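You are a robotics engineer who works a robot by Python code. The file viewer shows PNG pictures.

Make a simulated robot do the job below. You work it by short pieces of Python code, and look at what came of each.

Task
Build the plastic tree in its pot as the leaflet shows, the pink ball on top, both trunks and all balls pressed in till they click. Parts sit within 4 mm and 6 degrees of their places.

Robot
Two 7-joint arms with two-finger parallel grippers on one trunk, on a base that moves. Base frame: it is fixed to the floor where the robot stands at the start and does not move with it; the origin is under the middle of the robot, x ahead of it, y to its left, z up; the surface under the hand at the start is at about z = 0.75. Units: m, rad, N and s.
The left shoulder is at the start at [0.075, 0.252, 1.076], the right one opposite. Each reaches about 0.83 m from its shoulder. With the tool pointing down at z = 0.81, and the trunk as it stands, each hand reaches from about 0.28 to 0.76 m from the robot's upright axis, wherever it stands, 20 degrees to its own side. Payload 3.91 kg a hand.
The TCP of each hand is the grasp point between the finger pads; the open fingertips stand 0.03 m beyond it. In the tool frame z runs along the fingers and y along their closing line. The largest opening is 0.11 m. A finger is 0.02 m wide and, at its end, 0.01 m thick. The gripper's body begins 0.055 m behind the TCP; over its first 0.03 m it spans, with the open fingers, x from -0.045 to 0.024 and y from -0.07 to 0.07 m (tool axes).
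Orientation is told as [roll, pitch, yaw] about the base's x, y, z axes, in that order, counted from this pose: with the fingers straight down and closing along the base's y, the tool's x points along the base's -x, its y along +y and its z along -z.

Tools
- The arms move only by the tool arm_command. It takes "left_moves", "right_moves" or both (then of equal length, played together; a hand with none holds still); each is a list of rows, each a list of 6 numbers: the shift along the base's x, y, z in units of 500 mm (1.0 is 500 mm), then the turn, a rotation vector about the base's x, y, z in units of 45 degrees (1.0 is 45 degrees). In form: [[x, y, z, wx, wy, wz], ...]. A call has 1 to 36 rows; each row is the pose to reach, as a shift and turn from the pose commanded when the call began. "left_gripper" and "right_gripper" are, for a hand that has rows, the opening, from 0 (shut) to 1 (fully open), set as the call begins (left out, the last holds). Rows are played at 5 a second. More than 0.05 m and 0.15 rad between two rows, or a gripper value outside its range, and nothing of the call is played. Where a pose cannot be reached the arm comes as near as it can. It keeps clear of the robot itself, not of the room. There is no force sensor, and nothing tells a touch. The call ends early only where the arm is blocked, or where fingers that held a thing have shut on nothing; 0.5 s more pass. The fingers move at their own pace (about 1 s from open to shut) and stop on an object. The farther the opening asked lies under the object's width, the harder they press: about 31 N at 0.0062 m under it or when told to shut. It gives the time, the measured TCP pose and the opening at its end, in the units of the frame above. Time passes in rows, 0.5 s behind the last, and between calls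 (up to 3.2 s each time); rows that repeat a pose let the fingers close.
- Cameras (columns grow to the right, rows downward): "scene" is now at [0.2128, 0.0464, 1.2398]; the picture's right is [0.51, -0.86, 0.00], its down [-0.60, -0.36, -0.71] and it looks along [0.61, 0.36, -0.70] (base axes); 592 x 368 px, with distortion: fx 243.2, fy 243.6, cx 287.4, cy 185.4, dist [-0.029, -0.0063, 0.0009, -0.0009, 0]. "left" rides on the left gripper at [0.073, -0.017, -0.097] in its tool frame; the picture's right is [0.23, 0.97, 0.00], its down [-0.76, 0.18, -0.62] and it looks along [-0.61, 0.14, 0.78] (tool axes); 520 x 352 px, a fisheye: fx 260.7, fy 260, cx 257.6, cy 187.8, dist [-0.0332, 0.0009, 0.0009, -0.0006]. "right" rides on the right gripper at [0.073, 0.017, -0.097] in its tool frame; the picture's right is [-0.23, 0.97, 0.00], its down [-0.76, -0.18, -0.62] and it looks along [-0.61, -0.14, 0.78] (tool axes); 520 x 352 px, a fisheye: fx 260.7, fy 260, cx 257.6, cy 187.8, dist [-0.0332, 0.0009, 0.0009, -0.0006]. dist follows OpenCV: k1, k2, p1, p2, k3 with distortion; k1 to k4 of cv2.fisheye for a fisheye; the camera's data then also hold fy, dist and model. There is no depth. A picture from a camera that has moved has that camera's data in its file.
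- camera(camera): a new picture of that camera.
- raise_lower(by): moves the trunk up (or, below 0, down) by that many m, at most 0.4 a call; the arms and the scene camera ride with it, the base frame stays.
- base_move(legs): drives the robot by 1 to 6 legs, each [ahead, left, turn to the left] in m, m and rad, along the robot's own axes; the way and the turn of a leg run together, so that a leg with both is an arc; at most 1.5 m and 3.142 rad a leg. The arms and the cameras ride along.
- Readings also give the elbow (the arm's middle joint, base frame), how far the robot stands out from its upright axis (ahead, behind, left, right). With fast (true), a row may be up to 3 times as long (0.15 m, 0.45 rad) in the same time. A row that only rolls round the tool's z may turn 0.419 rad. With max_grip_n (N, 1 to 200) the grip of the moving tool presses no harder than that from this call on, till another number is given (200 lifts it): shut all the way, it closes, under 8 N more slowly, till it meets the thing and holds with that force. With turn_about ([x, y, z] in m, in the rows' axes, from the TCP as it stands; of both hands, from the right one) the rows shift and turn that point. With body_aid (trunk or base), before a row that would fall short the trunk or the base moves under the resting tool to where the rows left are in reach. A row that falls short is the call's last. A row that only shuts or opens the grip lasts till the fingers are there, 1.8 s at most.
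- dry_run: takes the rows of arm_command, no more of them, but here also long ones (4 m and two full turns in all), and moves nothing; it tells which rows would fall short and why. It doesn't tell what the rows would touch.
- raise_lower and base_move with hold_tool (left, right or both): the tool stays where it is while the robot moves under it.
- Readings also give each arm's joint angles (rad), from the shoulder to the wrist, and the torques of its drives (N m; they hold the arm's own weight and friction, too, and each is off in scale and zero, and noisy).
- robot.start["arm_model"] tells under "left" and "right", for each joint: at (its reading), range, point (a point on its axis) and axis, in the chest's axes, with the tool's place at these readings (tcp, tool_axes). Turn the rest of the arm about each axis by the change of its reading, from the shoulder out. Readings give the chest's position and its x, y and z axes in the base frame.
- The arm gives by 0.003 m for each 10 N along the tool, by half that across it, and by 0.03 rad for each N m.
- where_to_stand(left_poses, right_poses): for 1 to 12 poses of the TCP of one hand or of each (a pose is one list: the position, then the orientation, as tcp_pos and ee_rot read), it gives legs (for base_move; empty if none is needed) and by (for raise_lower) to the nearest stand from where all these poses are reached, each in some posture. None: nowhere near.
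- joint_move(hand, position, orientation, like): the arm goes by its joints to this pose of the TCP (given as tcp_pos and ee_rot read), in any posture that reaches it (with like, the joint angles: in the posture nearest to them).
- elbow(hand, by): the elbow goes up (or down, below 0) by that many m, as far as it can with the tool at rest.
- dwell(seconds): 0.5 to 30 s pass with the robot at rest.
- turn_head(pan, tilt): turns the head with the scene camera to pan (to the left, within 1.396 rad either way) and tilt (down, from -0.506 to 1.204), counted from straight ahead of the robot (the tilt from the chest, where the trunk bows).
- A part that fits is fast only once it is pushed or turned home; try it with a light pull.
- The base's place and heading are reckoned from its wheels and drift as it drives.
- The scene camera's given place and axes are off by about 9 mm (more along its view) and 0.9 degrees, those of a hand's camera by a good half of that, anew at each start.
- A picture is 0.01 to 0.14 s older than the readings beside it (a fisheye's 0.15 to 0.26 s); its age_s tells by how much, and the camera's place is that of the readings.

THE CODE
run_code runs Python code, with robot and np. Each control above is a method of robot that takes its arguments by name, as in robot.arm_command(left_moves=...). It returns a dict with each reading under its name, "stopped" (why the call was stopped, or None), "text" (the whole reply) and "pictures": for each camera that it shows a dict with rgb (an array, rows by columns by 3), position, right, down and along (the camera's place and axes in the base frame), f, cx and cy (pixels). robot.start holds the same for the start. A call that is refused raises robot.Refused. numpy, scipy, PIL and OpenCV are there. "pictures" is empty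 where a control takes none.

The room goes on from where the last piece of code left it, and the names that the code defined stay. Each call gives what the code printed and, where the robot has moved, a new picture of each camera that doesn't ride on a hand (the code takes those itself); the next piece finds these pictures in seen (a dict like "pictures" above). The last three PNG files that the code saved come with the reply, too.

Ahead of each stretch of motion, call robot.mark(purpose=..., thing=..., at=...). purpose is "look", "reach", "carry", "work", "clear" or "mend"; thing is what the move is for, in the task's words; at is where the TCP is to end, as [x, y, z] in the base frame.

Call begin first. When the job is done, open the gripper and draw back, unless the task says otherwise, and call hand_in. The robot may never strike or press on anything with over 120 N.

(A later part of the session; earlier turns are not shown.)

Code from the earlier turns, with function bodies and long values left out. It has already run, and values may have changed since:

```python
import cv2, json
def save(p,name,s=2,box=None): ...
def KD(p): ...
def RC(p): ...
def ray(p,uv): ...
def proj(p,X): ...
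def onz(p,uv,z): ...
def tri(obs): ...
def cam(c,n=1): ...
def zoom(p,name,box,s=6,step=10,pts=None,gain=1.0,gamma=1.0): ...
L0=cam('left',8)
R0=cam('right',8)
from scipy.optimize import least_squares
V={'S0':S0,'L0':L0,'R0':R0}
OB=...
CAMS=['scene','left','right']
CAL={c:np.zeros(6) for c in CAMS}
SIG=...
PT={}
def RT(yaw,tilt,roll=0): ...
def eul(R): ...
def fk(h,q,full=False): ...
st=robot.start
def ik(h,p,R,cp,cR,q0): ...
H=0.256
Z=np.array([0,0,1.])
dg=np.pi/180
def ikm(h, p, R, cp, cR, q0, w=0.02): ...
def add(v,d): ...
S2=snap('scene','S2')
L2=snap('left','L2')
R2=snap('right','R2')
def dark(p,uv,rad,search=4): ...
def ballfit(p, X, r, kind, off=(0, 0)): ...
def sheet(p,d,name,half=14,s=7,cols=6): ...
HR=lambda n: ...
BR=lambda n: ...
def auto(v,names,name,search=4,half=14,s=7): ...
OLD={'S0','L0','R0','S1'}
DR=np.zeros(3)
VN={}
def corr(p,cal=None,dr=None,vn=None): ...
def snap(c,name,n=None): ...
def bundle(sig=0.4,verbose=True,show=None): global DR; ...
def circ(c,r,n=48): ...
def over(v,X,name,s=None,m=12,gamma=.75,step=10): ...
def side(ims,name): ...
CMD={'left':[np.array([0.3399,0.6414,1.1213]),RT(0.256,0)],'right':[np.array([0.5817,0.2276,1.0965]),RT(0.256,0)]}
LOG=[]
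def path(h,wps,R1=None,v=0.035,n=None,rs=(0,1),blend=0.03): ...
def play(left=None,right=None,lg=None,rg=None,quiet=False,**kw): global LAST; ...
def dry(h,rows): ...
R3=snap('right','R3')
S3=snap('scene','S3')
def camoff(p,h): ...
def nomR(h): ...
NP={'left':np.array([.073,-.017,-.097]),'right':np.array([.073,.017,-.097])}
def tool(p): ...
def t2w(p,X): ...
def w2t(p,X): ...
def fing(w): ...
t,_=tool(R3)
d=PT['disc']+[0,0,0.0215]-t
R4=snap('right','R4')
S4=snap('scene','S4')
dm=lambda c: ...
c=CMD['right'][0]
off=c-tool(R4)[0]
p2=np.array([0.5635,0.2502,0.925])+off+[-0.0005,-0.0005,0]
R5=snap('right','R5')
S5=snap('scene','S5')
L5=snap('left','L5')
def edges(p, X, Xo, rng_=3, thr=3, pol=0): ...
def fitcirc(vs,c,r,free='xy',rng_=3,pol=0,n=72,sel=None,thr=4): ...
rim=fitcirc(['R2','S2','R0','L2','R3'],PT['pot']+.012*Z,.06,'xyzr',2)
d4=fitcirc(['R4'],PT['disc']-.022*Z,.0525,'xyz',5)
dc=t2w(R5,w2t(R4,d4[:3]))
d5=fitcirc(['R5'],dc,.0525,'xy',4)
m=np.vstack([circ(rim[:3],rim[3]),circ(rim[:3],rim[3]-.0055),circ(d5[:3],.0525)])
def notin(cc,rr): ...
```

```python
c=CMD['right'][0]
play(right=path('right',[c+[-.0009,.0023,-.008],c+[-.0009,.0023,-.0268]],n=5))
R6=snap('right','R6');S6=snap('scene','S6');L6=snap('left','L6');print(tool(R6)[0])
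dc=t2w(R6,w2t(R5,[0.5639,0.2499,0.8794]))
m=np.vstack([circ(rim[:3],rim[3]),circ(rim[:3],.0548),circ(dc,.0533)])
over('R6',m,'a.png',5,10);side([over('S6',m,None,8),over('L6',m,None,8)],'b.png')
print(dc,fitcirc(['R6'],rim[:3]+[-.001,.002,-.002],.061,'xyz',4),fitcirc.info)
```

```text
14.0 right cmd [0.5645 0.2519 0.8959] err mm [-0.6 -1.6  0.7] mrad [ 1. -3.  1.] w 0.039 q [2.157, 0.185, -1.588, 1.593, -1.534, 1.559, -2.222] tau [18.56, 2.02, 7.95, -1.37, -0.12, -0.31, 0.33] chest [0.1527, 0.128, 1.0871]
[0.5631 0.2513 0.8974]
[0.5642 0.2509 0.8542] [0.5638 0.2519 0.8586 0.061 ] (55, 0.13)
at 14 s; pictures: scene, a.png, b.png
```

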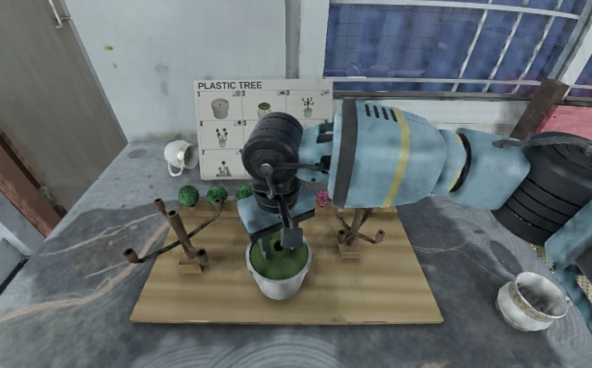

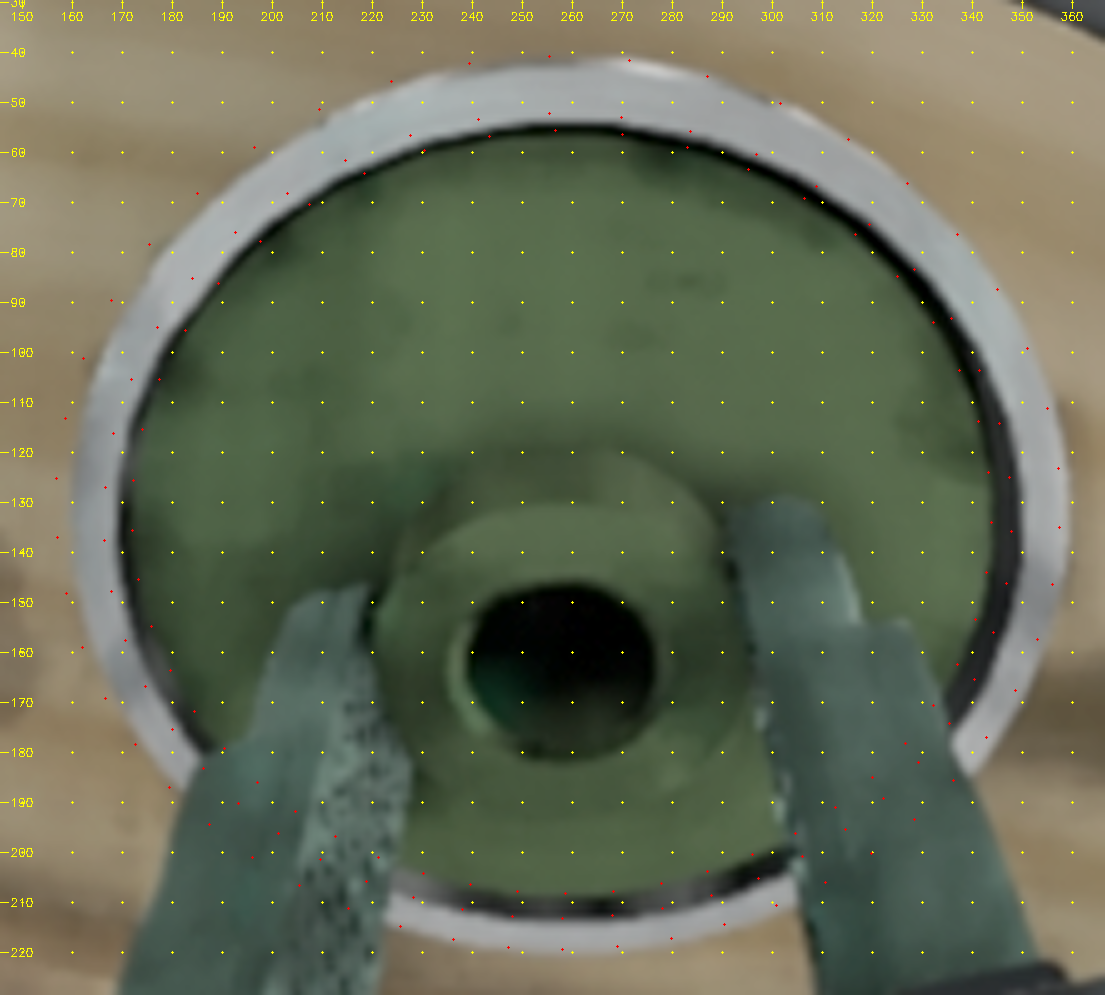

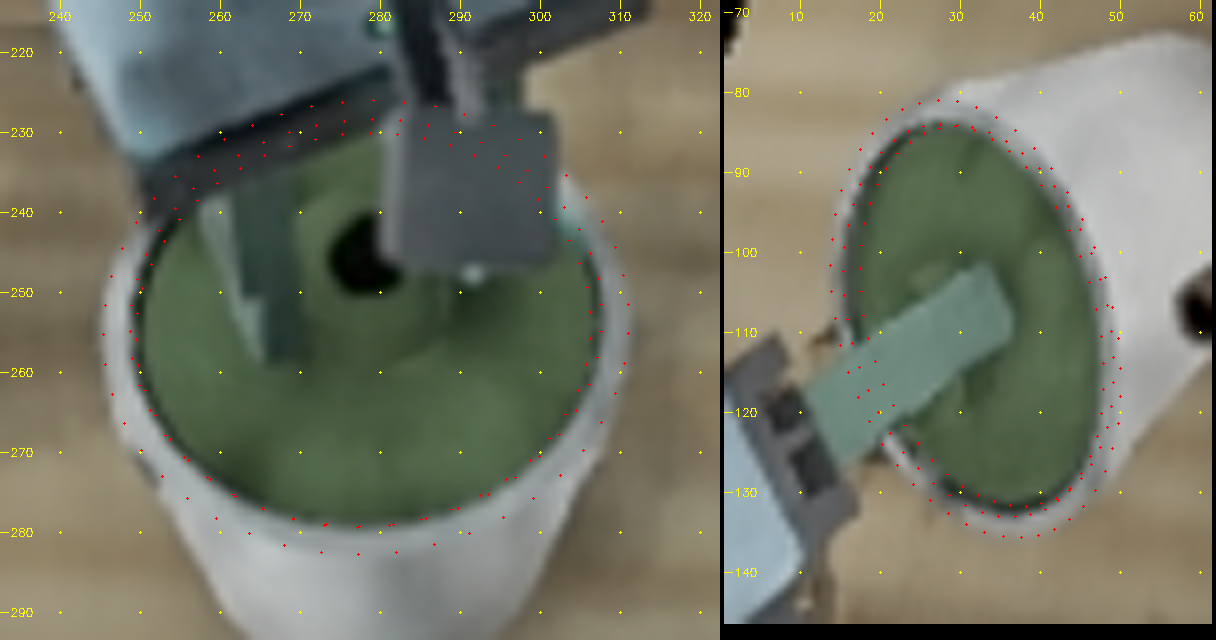

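```python
def shift(a,b,box):
    f=lambda p:cv2.GaussianBlur(p['rgb'][box[1]:box[3],box[0]:box[2]].astype(np.float32).mean(2),(0,0),.8)
    g=lambda p:f(p)-cv2.GaussianBlur(f(p),(0,0),3)
    cc,w=cv2.findTransformECC(g(a),g(b),np.eye(2,3,dtype=np.float32),cv2.MOTION_TRANSLATION,(3,50,1e-5),None,1);return np.round(w[:,2],2),round(cc,2)
for p in (S3,S4,S5,S6): print(p['name'],p['position'],shift(S2,p,(115,185,235,335)),proj(corr(p),PT['T1a'])-proj(corr(dict(S2,name='x')),PT['T1a']))
for p in (L5,L6): print(p['name'],p['position'],shift(L2,p,(75,45,200,120)))
c=CMD['right'][0]
play(right=path('right',[c+[-.0004,.0008,-.002]],n=1))
robot.mark(purpose="clear",thing="moss disc",at=[0.64,0.10,1.0])
play(right=np.zeros((1,6)),rg=0.054)
c=CMD['right'][0]
TL=22*dg
RB=RT(H+20*dg,TL)
p3=PT['T2c']+[0,0,0.085]-0.02*np.array([np.cos(H+20*dg),np.sin(H+20*dg),0])
play(right=path('right',[c+[0,0,.08],p3],RB,rs=(.2,1),blend=.06))
R7=snap('right','R7');S7=snap('scene','S7');print(tool(R7)[0])
zoom(R7,'a.png',(0,0,592,368),3,50,proj(corr(R7),np.array(list(PT.values()))))
```

```text
S3 [0.3168 0.1745 1.2466] (array([0.35, 0.26], dtype=float32), 0.94) [0.5778 0.4234]
S4 [0.3167 0.1745 1.2466] (array([0.38, 0.28], dtype=float32), 0.94) [0.6127 0.3931]
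S5 [0.3173 0.1747 1.2443] (array([-0.13, -0.09], dtype=float32), 0.97) [-0.1178 -0.0919]
S6 [0.3173 0.1747 1.2445] (array([-0.06, -0.06], dtype=float32), 0.98) [-0.0829 -0.0257]
L5 [0.2759 0.6047 1.2196] (array([-0.11, -0.05], dtype=float32), 0.98)
L6 [0.2759 0.6047 1.2195] (array([ 0.03, -0.05], dtype=float32), 0.99)
14.7 right cmd [0.5641 0.2527 0.8939] err mm [-0.3 -1.9  0.1] mrad [ 1. -3.  1.] w 0.039 q [2.154, 0.185, -1.592, 1.593, -1.538, 1.555, -2.222] tau [18.08, 1.46, 7.15, -1.4, -0.07, -0.26, 0.35] chest [0.1528, 0.1279, 1.0871]
15.2 right cmd [0.5641 0.2527 0.8939] err mm [-0.4 -1.6  0. ] mrad [ 1. -3.  1.] w 0.0539 q [2.154, 0.183, -1.592, 1.592, -1.538, 1.555, -2.222] tau [18.58, 2.54, 8.04, -1.1, 0.02, -0.19, 0.3] chest [0.1527, 0.1279, 1.0871]
17.0 right cmd [0.6565 0.102  0.995 ] err mm [-1.3 -0.8  0.6] mrad [-3. -2. -3.] w 0.0539 q [2.271, 0.731, -1.468, 1.932, -1.682, 1.473, -2.278] tau [15.87, 0.9, 7.14, -2.74, -0.39, -0.51, 0.31] chest [0.1527, 0.1281, 1.0873]
[0.6542 0.1022 0.9963]
at 17 s; pictures: scene, a.png
```

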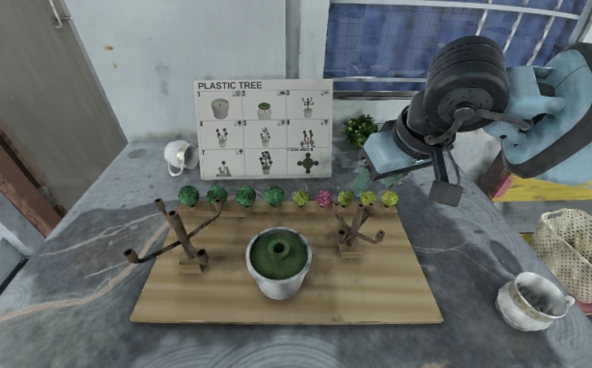

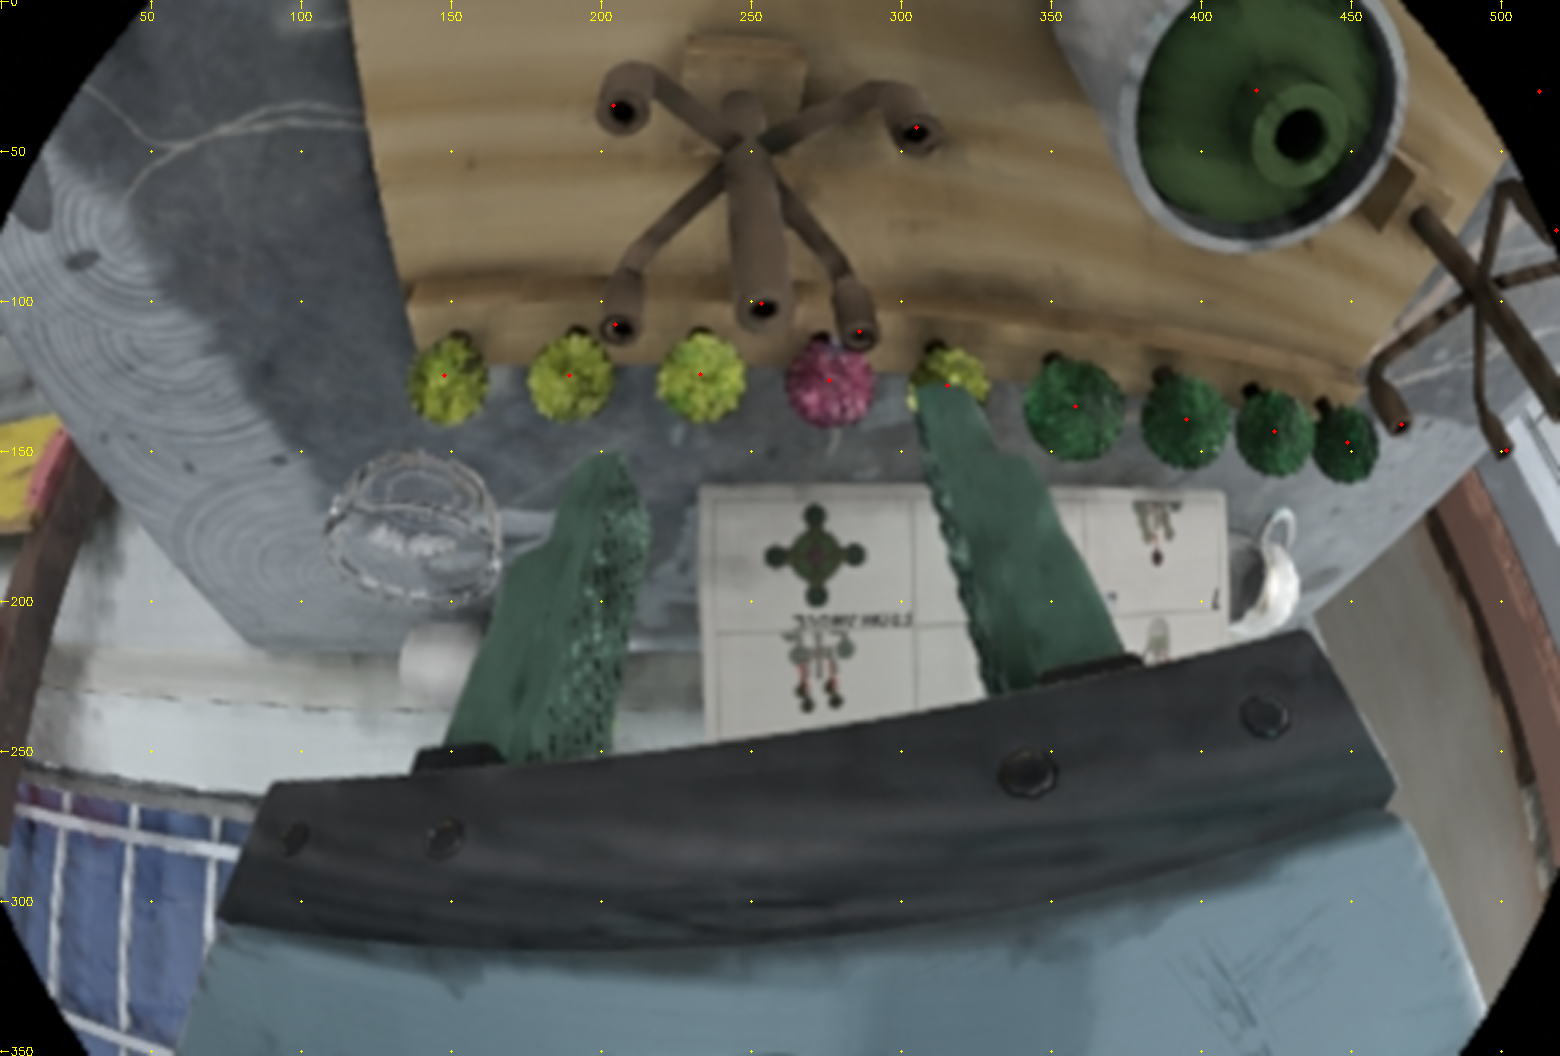

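```python
dirv=lambda a:np.array([np.cos(a),np.sin(a),0])
YA=H+8*dg;RA=RT(YA,TL)
p4=PT['T1c']+[0,0,0.085]-0.02*dirv(YA)
cp=np.array(LAST['chest position']);cR=np.array(LAST['chest axes']).T
qb,e=ikm('left',p4,RA,cp,cR,np.array([2.3,0.86,-1.52,2.05,1.5,-1.5,1.2]));print(qb,e)
robot.mark(purpose="reach",thing="lower trunk",at=(PT['T1c']-0.015*Z).tolist())
r=robot.joint_move(hand='left',position=p4.tolist(),orientation=eul(RA).tolist(),like=qb.tolist());print(r['text'])
CMD['left']=[p4,RA]
L8=snap('left','L8');S8=snap('scene','S8');R8=snap('right','R8');print(tool(L8)[0],p4,eul(tool(L8)[1]),eul(RA))
zoom(L8,'a.png',(0,0,592,368),3,50,proj(corr(L8),np.array(list(PT.values()))))
```

```text
[ 2.3848  0.8172 -1.5143  2.0815  1.4736 -1.6349  1.3898] 1.2120152038319735e-05
time: 21.1
left_tcp_pos: [0.5266, 0.4343, 1.0145]
left_ee_rot: [-0.003, -0.381, 0.4]
left_width: 0.11
left_joint angles: [2.342, 0.817, -1.459, 2.08, 1.461, -1.669, 1.388]
left_joint torques: [16.23, -1.51, 8.48, -2.17, -0.48, 0.01, -0.05]
left_elbow: [0.2822, 0.6564, 1.1348]
right_tcp_pos: [0.6552, 0.1008, 0.9957]
right_ee_rot: [-0.004, -0.382, 0.606]
right_width: 0.0539
right_joint angles: [2.271, 0.73, -1.464, 1.93, -1.682, 1.477, -2.278]
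right_joint torques: [15.68, 1.15, 7.84, -2.32, -0.43, -0.66, 0.3]
right_elbow: [0.5371, -0.2376, 1.1189]
trunk travel left (down, up): [-0.34, 0.174]
robot x, y, heading: [0.0943, 0.1157, 0.259]
stands out: [0.569, 0.309, 0.541, 0.518]
chest position: [0.1526, 0.1278, 1.087]
chest axes: [[0.8257, 0.2167, -0.5208], [-0.2537, 0.9673, 0.0001], [0.5037, 0.1321, 0.8537]]
head pan, tilt: [0.03, 0.723]
[0.528  0.4347 1.0162] [0.5277 0.4338 1.0154] [-0.0021 -0.3803  0.4004] [ 0.     -0.384   0.3956]
at 21 s; pictures: scene, a.png
```

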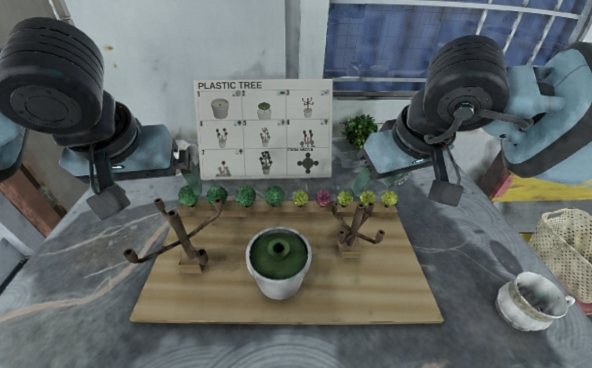

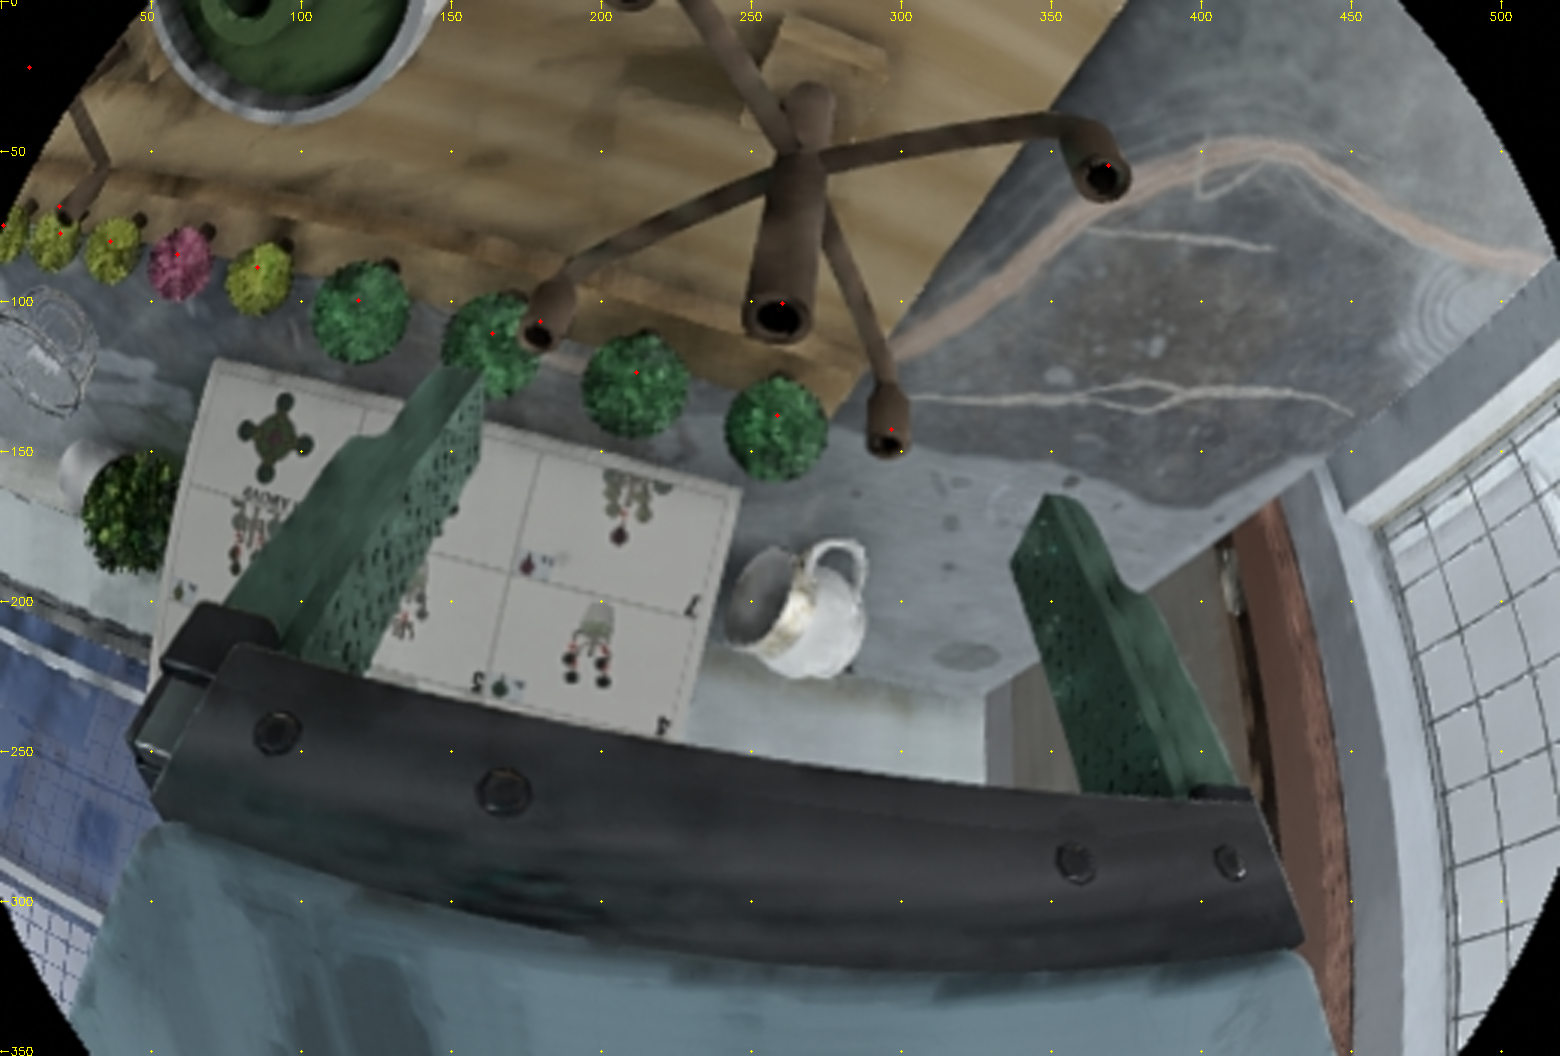

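```python
LAST=r
def attach(p,q,cp,cR):
    h=p['cam'];_,_,ps,ax=fk(h,np.array(q),True);p['jp']=np.array(cp)+ps@cR.T;p['ja']=ax@cR.T
def attr(p,r): attach(p,r[p['cam']+'_joint angles'],r['chest position'],np.array(r['chest axes']).T)
attr(L0,st);attr(R0,st)
cR2=np.array([[0.8258, 0.2163, -0.5207], [-0.2536, 0.9673, -0.0002], [0.5037, 0.1322, 0.8537]]).T
for p in (L2,R2,L5,L6): attach(p,st[p['cam']+'_joint angles'],[0.1527,0.128,1.0873],cR2)
for p,i in ((R3,0),(R4,2),(R5,3),(R6,4),(R7,7)): attr(p,LOG[i][3])
attr(L8,r);attr(R8,r)
JO={'left':np.zeros(7),'right':np.zeros(7)}
def corr(p,cal=None,dr=None,vn=None,jo=None):
    c=(cal or CAL)[p['cam']]; q=dict(p)
    if 'R_' not in p:
        U_,_,Wt=np.linalg.svd(RC(p));p['R_']=U_@Wt
    R=p['R_'];c=c+(VN if vn is None else vn).get(p.get('name'),0)
    pos=p['position']+R@c[:3]; R=R@cv2.Rodrigues(c[3:].copy())[0]
    if 'jp' in p:
        j=JO[p['cam']] if jo is None else jo
        pos=pos+j@np.cross(p['ja'],pos-p['jp']);R=cv2.Rodrigues(j@p['ja'])[0]@R
    if p.get('name') in OLD:
        d=DR if dr is None else dr;Rd=cv2.Rodrigues(np.array([0,0,d[2]]))[0];pos=Rd@pos+[d[0],d[1],0];R=Rd@R
    q['position']=pos;q['right'],q['down'],q['along']=R.T
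    return q
def snap(c,name,n=None):
    p=cam(c,n or (4 if c=='scene' else 10));p['cam']=c;p['name']=name;V[name]=p
    if c!='scene': attr(p,LAST);p['cmd']=[CMD[c][0].copy(),CMD[c][1].copy()]
    return p
VS=np.r_[[.0007]*3,[.0015]*3]
def bundle(sig=0.4,verbose=True,show=None):
    global DR
    names=[n for n in OB if len(OB[n])>1]
    byv={v:[(i,OB[n][v]) for i,n in enumerate(names) if v in OB[n]] for v in V};vs=[v for v in V if byv[v]]
    B=35;o=B+6*len(vs)
    x=np.r_[np.concatenate([CAL[c] for c in CAMS]),DR,JO['left'],JO['right'],np.concatenate([VN.get(v,np.zeros(6)) for v in vs]),np.concatenate([tri([(corr(V[v]),uv) for v,uv in OB[n].items()])[0] for n in names])]
    pri=np.r_[np.concatenate([SIG[c] for c in CAMS]),[.01]*3,[.004]*14,np.tile(VS,len(vs)),[1e3]*(3*len(names))]
    for it in range(7):
        A=np.diag(1/pri**2);g=-x/pri**2
        for j,v in enumerate(vs):
            ci=CAMS.index(V[v]['cam']);ids=[i for i,_ in byv[v]];uv=np.array([u for _,u in byv[v]]);j0=14+7*ci
            def f(x): return proj(corr(V[v],{V[v]['cam']:x[6*ci:6*ci+6]},x[18:21],{v:x[B+6*j:B+6+6*j]},x[j0:j0+7]),x[o:].reshape(-1,3)[ids]).reshape(-1,2)
            f0=f(x);J=np.zeros((len(ids),2,len(x)))
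            for k in list(range(6*ci,6*ci+6))+([18,19,20] if v in OLD else [])+(list(range(j0,j0+7)) if ci else []):
                y=x.copy();y[k]+=1e-6;J[:,:,k]=(f(y)-f0)/1e-6
            J[:,:,B+6*j:B+6+6*j]=J[:,:,6*ci:6*ci+6]
            for k in range(3):
                y=x.copy();y[o+k::3]+=1e-6;dd=(f(y)-f0)/1e-6
                for a,i in enumerate(ids):J[a,:,o+3*i+k]=dd[a]
            dist=np.linalg.norm(x[o:].reshape(-1,3)[ids]-V[v]['position'],axis=1);sg=np.hypot(sig*.8,.0003*260/dist)
            r=uv-f0;w=1/sg/np.sqrt(np.sqrt(1+((r**2).sum(1)/sg**2)/4))
            J=(J*w[:,None,None]).reshape(-1,len(x));r=(r*w[:,None]).ravel();A+=J.T@J;g+=J.T@r
        x=x+np.linalg.solve(A,g)
    sd=np.sqrt(np.diag(np.linalg.inv(A)));DR=x[18:21];JO['left']=x[21:28];JO['right']=x[28:35]
    for i,c in enumerate(CAMS):
        CAL[c]=x[6*i:6*i+6]
        if verbose: print(c,CAL[c],sd[6*i:6*i+6],np.round(JO.get(c,0)*1e3,1))
    for j,v in enumerate(vs):
        VN[v]=x[B+6*j:B+6+6*j]
        if verbose and j>=len(vs)-6: print(v,np.round(VN[v]*1e3,1))
    for i,n in enumerate(names):
        PT[n]=x[o+3*i:o+3+3*i]
        if verbose and (show is None or n in show): print(n,PT[n],np.round(sd[o+3*i:o+3+3*i]*1e3,1),' '.join('%s(%.1f,%.1f)'%(v,*(proj(corr(V[v]),PT[n])-uv)) for v,uv in list(OB[n].items())[-7:]))
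VN['L8']=np.array([0,0,0,0.017,0,0])
oL=auto('L8',['T1c','T1a','T1d','T1e','D1','D2','D4','Y1','PK','Y2'],'a.png',half=20,s=6)
oR=auto('R8',['T2c','T2a','T2b','T2d','T2e','T1d','D2','D3','D4','PK','Y2','Y3','Y4'],'b.png',half=20,s=6)
```

```text
T1c [259.3 105.4] [-1.1  0.4] r [0.0038 0.0055]
T1a [367.   58.9] [-1.6  0.3] r [0.0036 0.0051]
T1d [179.2 111.7] [-0.7  0.9] r [0.0033 0.0047]
T1e [294.8 148.1] [-1.8  1. ] r [0.003  0.0053]
D1 [258.5 142.5] [-0.2  0.1] r 0.0249 72
D2 [211.4 127.8] [-0.2 -0.2] r 0.0256 72
D4 [119.8 103.8] [0.4 0.4] r 0.0255 72
Y1 [86.1 92.3] [ 0.6 -0. ] r 0.0197 72
PK [59.9 87.6] [ 0.9 -0.1] r 0.0202 72
Y2 [37.6 82.9] [ 0.9 -0.1] r 0.0192 71
T2c [256.8 104.1] [2.7 2.9] r [0.0026 0.0038]
T2a [209.6  36.5] [4.9 1.2] r [0.0026 0.0033]
T2b [207.4 108.5] [2.1 0.4] r [0.0021 0.004 ]
T2d [308.4  45. ] [3.  2.6] r [0.0031 0.0033]
T2e [288.5 113.7] [2.  3.4] r [0.0031 0.0043]
T1d [468.5 142. ] [1.5 0.7] r [0.0018 0.0045]
D2 [426.4 144.1] [1.5 0.5] r 0.025 60
D3 [396.3 140.5] [0.6 0.8] r 0.0243 65
D4 [359.4 136.3] [0.8 0.9] r 0.0253 72
PK [277.6 127.6] [1.  0.8] r 0.0198 72
Y2 [234.9 126. ] [1.2 1.3] r 0.0193 72
Y3 [191.6 125.2] [1.6 0.4] r 0.0203 72
Y4 [149.9 126.6] [1.5 1.5] r 0.0193 72
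at 21 s; pictures: a.png, b.png
```

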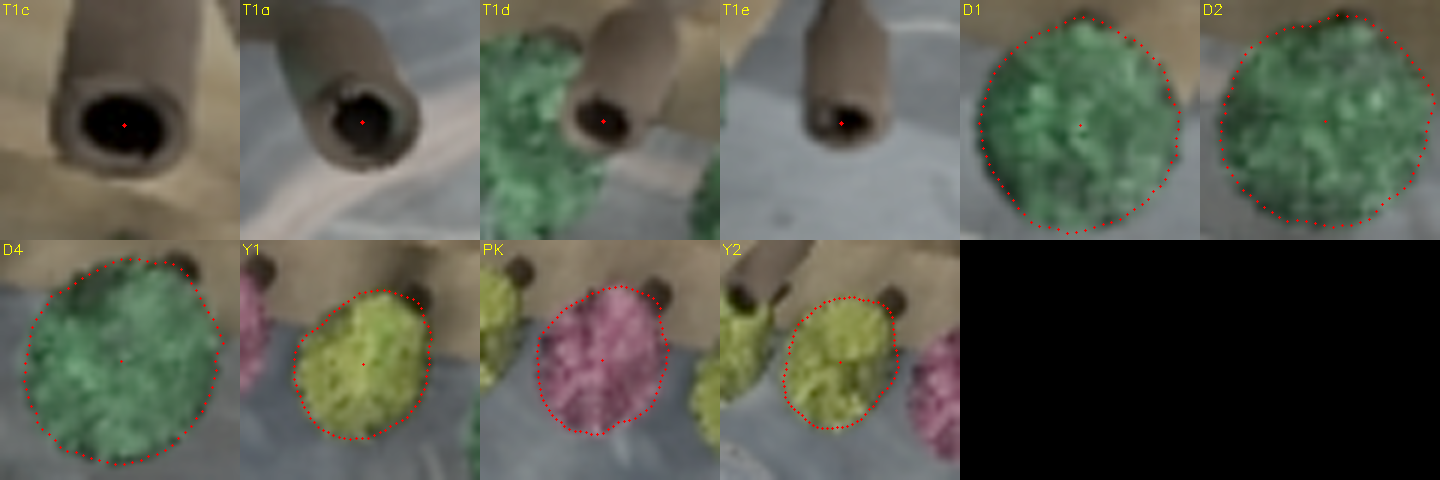

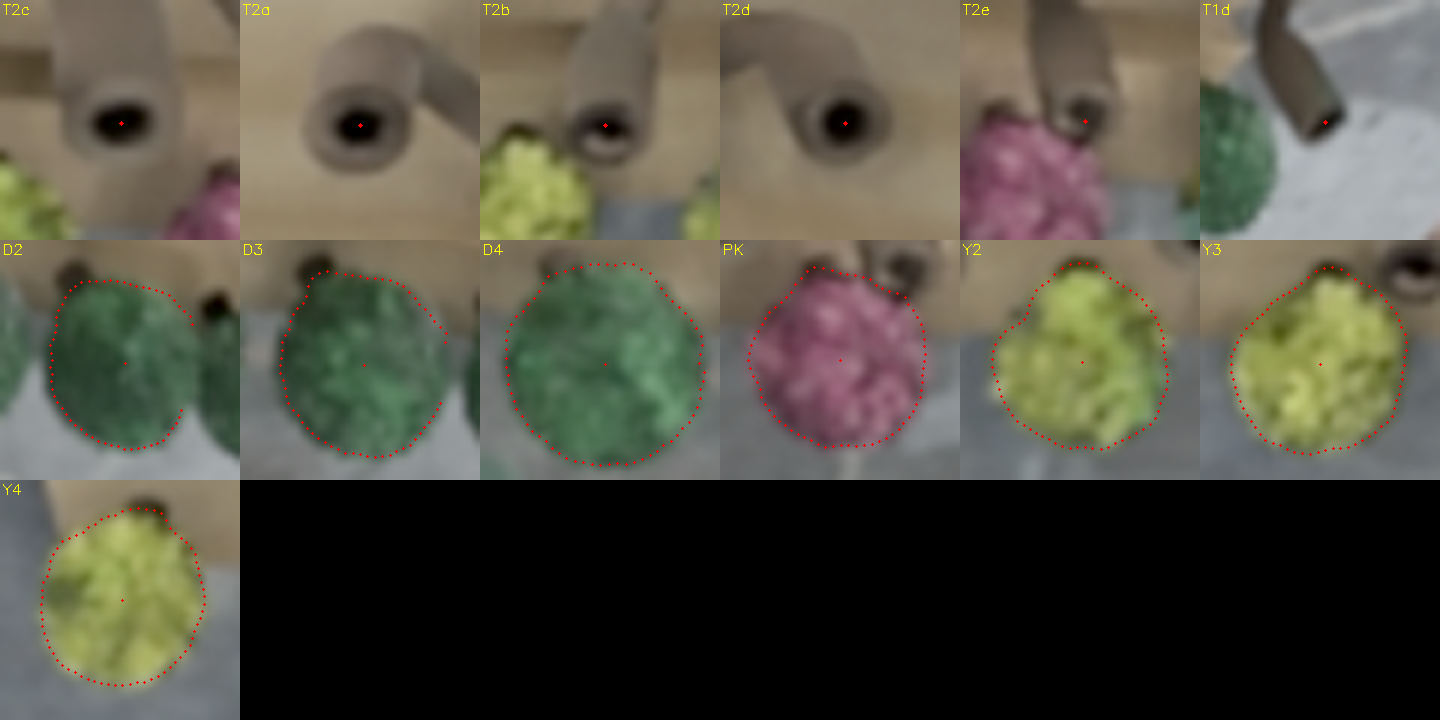

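```python
oL['T1e']=np.array([295.8,148.1]);oR['T2b']=np.array([207.4,109.3]);oR['T2e']=np.array([288.1,113.3])
for k in ('D2','D3'):oR.pop(k)
add('L8',oL);add('R8',oR)
PT['disc2']=np.array([.5635,.25,.877])
add('R8',auto('R8',['disc2'],None));add('S8',auto('S8',['disc2','T1c','T1a','T1d','T1e','T2a','T2d','D1','D3','D4','Y1','PK'],None))
bundle()
def tool(p):
    h=p['cam'];q=corr(p,{h:np.zeros(6)});R=RC(q)@nomR(h).T;return q['position']-R@NP[h],R
print(tool(L8)[0]-CMD['left'][0],eul(tool(L8)[1])-eul(RA));print(tool(R8)[0]-CMD['right'][0],eul(tool(R8)[1])-eul(RB))
side([zoom(L8,None,(90,110,190,260),6,10,proj(corr(L8),t2w(L8,fing(.11))),gamma=.75),zoom(L8,None,(325,110,425,260),6,10,proj(corr(L8),t2w(L8,fing(.11))),gamma=.75)],'a.png')
tm=lambda c:np.vstack([circ(c-z*Z,.009 if z<.08 else .008,16) for z in (0,.04,.08,.12,.14)])
side([over('L8',tm(PT['T1c']),None,8),over('S8',tm(PT['T1c']),None,10),over('R2',tm(PT['T1c']),None,8)],'b.png')
```

```text
disc2 [435.2  45.2] [-0.4 -0.6] r [0.0083 0.0091]
disc2 [278.2 248.6] [0.2 2.8] r [0.0096 0.0119]
T1c [171.2 212.8] [-0.3  0.4] r [0.004  0.0058]
T1a [128.2 251.6] [0.2 0.3] r [0.0032 0.0051]
T1d [217.3 200.2] [-0.1 -0.1] r [0.0026 0.0043]
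T1e [157.3 200.1] [-0.3  0.1] r [0.0024 0.0052]
T2a [380.9 231.9] [-0.4  0. ] r [0.0026 0.0042]
T2d [341.3 231.9] [-0.3  0.2] r [0.0025 0.0036]
D1 [188.2 196.1] [-0.2  1. ] r 0.0245 69
D3 [244.9 195.6] [-0.5  0.3] r 0.0258 72
D4 [273.9 195.7] [-0.3  0.3] r 0.0252 72
Y1 [300.7 197.7] [0.  0.3] r 0.0193 72
PK [322.9 197.4] [0.  0.3] r 0.0205 72
scene [ 0.0084 -0.0009 -0.0073  0.009   0.0174  0.0166] [0.0017 0.0015 0.0016 0.0028 0.0024 0.0023] 0.0
left [ 0.0028 -0.0021 -0.0041  0.0045  0.0019 -0.0045] [0.0018 0.0016 0.0017 0.0033 0.0035 0.0035] [-2.8  1.   0.4 -0.3  3.2  8.3  2.6]
right [-0.0013  0.0016 -0.0018  0.0059 -0.002  -0.0015] [0.0015 0.0016 0.0016 0.0032 0.0034 0.0035] [-4.  -1.4 -0.6 -4.4  1.  -0.4 -0.1]
L2 [ 0.3 -0.1  0.  -0.3  1.1 -1.3]
R2 [ 0.3 -0.1  0.1 -0.2  0.1  0.6]
R3 [ 0.   0.9 -0.3 -0.6  0.2  0. ]
L8 [ 0.3 -0.1 -0.1  1.5 -0.9  0.3]
S8 [ 0.1 -0.2  0.1  0.8  0.4  0.4]
R8 [-0.8 -0.3 -0.1  0.  -0.1 -0.4]
pot [0.5633 0.2499 0.848 ] [1.6 1.7 2.1] S0(-0.0,0.3) R0(-0.2,-0.2) S1(0.1,0.0) S2(-0.1,-0.3) R2(0.0,-0.0) L2(-0.1,0.2) R3(0.1,0.1)
disc [0.6101 0.0043 0.7887] [1.8 1.9 2.4] S0(0.0,0.6) R0(-0.2,-0.1) L0(0.2,0.2) S1(-0.3,0.2) S2(0.1,-0.1) R2(-0.4,0.1) R3(0.2,0.5)
T1c [0.5457 0.4413 0.9319] [1.6 1.7 2. ] L0(-1.2,-0.1) S1(-0.3,0.3) S2(-0.3,0.1) R2(-0.2,0.2) L2(0.3,-0.1) L8(-0.0,0.5) S8(0.1,0.0)
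T1a [0.4709 0.486  0.9013] [1.6 1.7 2. ] S0(0.3,-0.0) L0(-0.1,-0.1) S2(0.3,-0.2) R2(-0.1,-0.2) L2(0.0,-0.2) L8(0.1,0.5) S8(-0.2,0.1)
T1b [0.5026 0.366  0.9013] [1.5 1.6 2. ] S0(0.2,-0.1) L0(0.2,0.1) R0(-0.1,0.6) S1(0.3,-0.2) S2(-0.7,0.3) R2(0.1,-0.2) L2(-0.2,-0.3)
T1d [0.6222 0.3968 0.9016] [1.6 1.7 2.1] S1(-0.3,-0.6) S2(0.1,0.2) R2(-0.1,-0.2) L2(-0.3,-0.1) L8(0.2,-0.3) R8(-0.6,0.6) S8(-0.1,0.3)
T1e [0.5908 0.5174 0.9015] [1.8 1.9 2.2] S0(-0.0,0.1) L0(0.1,0.2) S1(-0.3,-0.2) S2(0.2,0.2) R2(0.1,0.2) L8(-0.0,-0.4) S8(0.1,0.2)
T2c [0.673  0.1135 0.9122] [1.6 1.8 2.2] S0(0.3,0.2) R0(0.4,0.7) S1(0.1,-0.0) S2(0.1,0.0) R2(0.2,-0.2) R8(0.1,-0.2)
T2a [0.6469 0.067  0.8761] [1.7 1.8 2.3] R0(0.6,-0.2) L0(-0.1,0.2) S1(-0.2,0.1) S2(0.4,0.1) R2(0.1,-0.3) R8(-1.3,0.6) S8(0.0,0.2)
T2b [0.7208 0.0865 0.876 ] [2.2 1.9 2.6] S0(0.0,0.1) R0(-0.1,-0.1) S1(0.1,-0.1) S2(0.1,0.2) R8(0.2,0.3)
T2d [0.627  0.1413 0.877 ] [1.6 1.8 2.2] S0(-0.5,-0.2) L0(-0.0,0.1) S1(0.1,-0.1) S2(0.2,0.1) R2(0.2,0.0) R8(-0.1,-0.1) S8(0.1,-0.0)
D1 [0.6877 0.5292 0.824 ] [2.1 2.1 2.6] L0(-0.1,-0.1) R0(-0.1,-0.4) S1(-0.1,0.2) S2(-0.0,-0.3) R2(-0.1,0.3) L8(0.0,-0.2) S8(0.0,-0.6)
D2 [0.708  0.4589 0.8224] [2.2 2.  2.6] S0(0.2,-0.0) L0(0.0,0.1) R0(0.1,-0.2) L8(0.0,0.0)
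D3 [0.7262 0.3878 0.823 ] [2.1 1.9 2.5] S0(-0.2,-0.0) L0(0.0,0.1) R0(0.2,0.1) S1(0.0,0.3) S2(0.1,-0.2) S8(0.3,0.0)
D4 [0.7455 0.3164 0.8226] [1.9 1.9 2.4] S1(0.1,0.4) S2(0.1,-0.2) R2(-0.0,0.4) L2(0.1,0.0) L8(-0.0,-0.3) R8(0.2,0.1) S8(0.1,-0.1)
Y1 [0.763  0.2505 0.8155] [2.  1.9 2.5] L0(-0.2,-0.0) S1(0.2,-0.1) S2(-0.1,-0.2) R2(0.1,-0.4) L2(0.3,0.3) L8(-0.1,0.0) S8(-0.2,0.0)
Y2 [0.7932 0.1394 0.8148] [2.1 2.  2.6] S0(0.0,-0.3) R0(-0.4,0.0) R2(0.1,-0.0) L8(-0.1,0.1) R8(0.2,-0.2)
Y3 [0.8116 0.0837 0.8107] [5.2 2.2 5. ] S0(-0.1,-0.1) R0(-0.1,-0.3) R8(-0.0,0.2)
Y4 [0.8221 0.0272 0.8147] [3.2 2.2 3.3] S0(0.1,-0.2) R0(0.0,0.1) S1(0.1,-0.0) S2(-0.1,-0.0) R8(0.0,-0.2)
B1 [ 0.5604 -0.0767  0.759 ] [1.9 2.1 2.6] S0(0.1,-0.1) R0(0.2,-0.1) L0(0.6,-0.6) S1(-0.0,-0.6) R3(-0.2,-0.2)
B2 [0.4092 0.5045 0.7598] [2.  2.  2.9] S0(0.2,-0.2) L0(0.1,-0.2)
T2e [0.7004 0.1603 0.8774] [1.7 1.8 2.3] S1(0.2,-0.3) S0(0.2,-0.2) S2(-0.4,0.1) R2(0.0,0.4) R8(0.2,-0.7)
PK [0.7784 0.1952 0.8162] [2.  1.9 2.5] S0(-0.2,0.1) S2(-0.0,0.0) R2(-0.2,0.0) L2(0.0,0.4) L8(-0.2,0.0) R8(0.1,0.2) S8(-0.1,0.0)
disc2 [0.5625 0.2496 0.8745] [1.6 1.8 2.3] R8(-0.0,-0.4) S8(-0.2,-0.6)
[ 0.0002 -0.0003 -0.0005] [-0.0125  0.0093  0.0076]
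[-0.002  -0.0009 -0.0009] [-0.0001  0.007  -0.0032]
at 21 s; pictures: a.png, b.png
```

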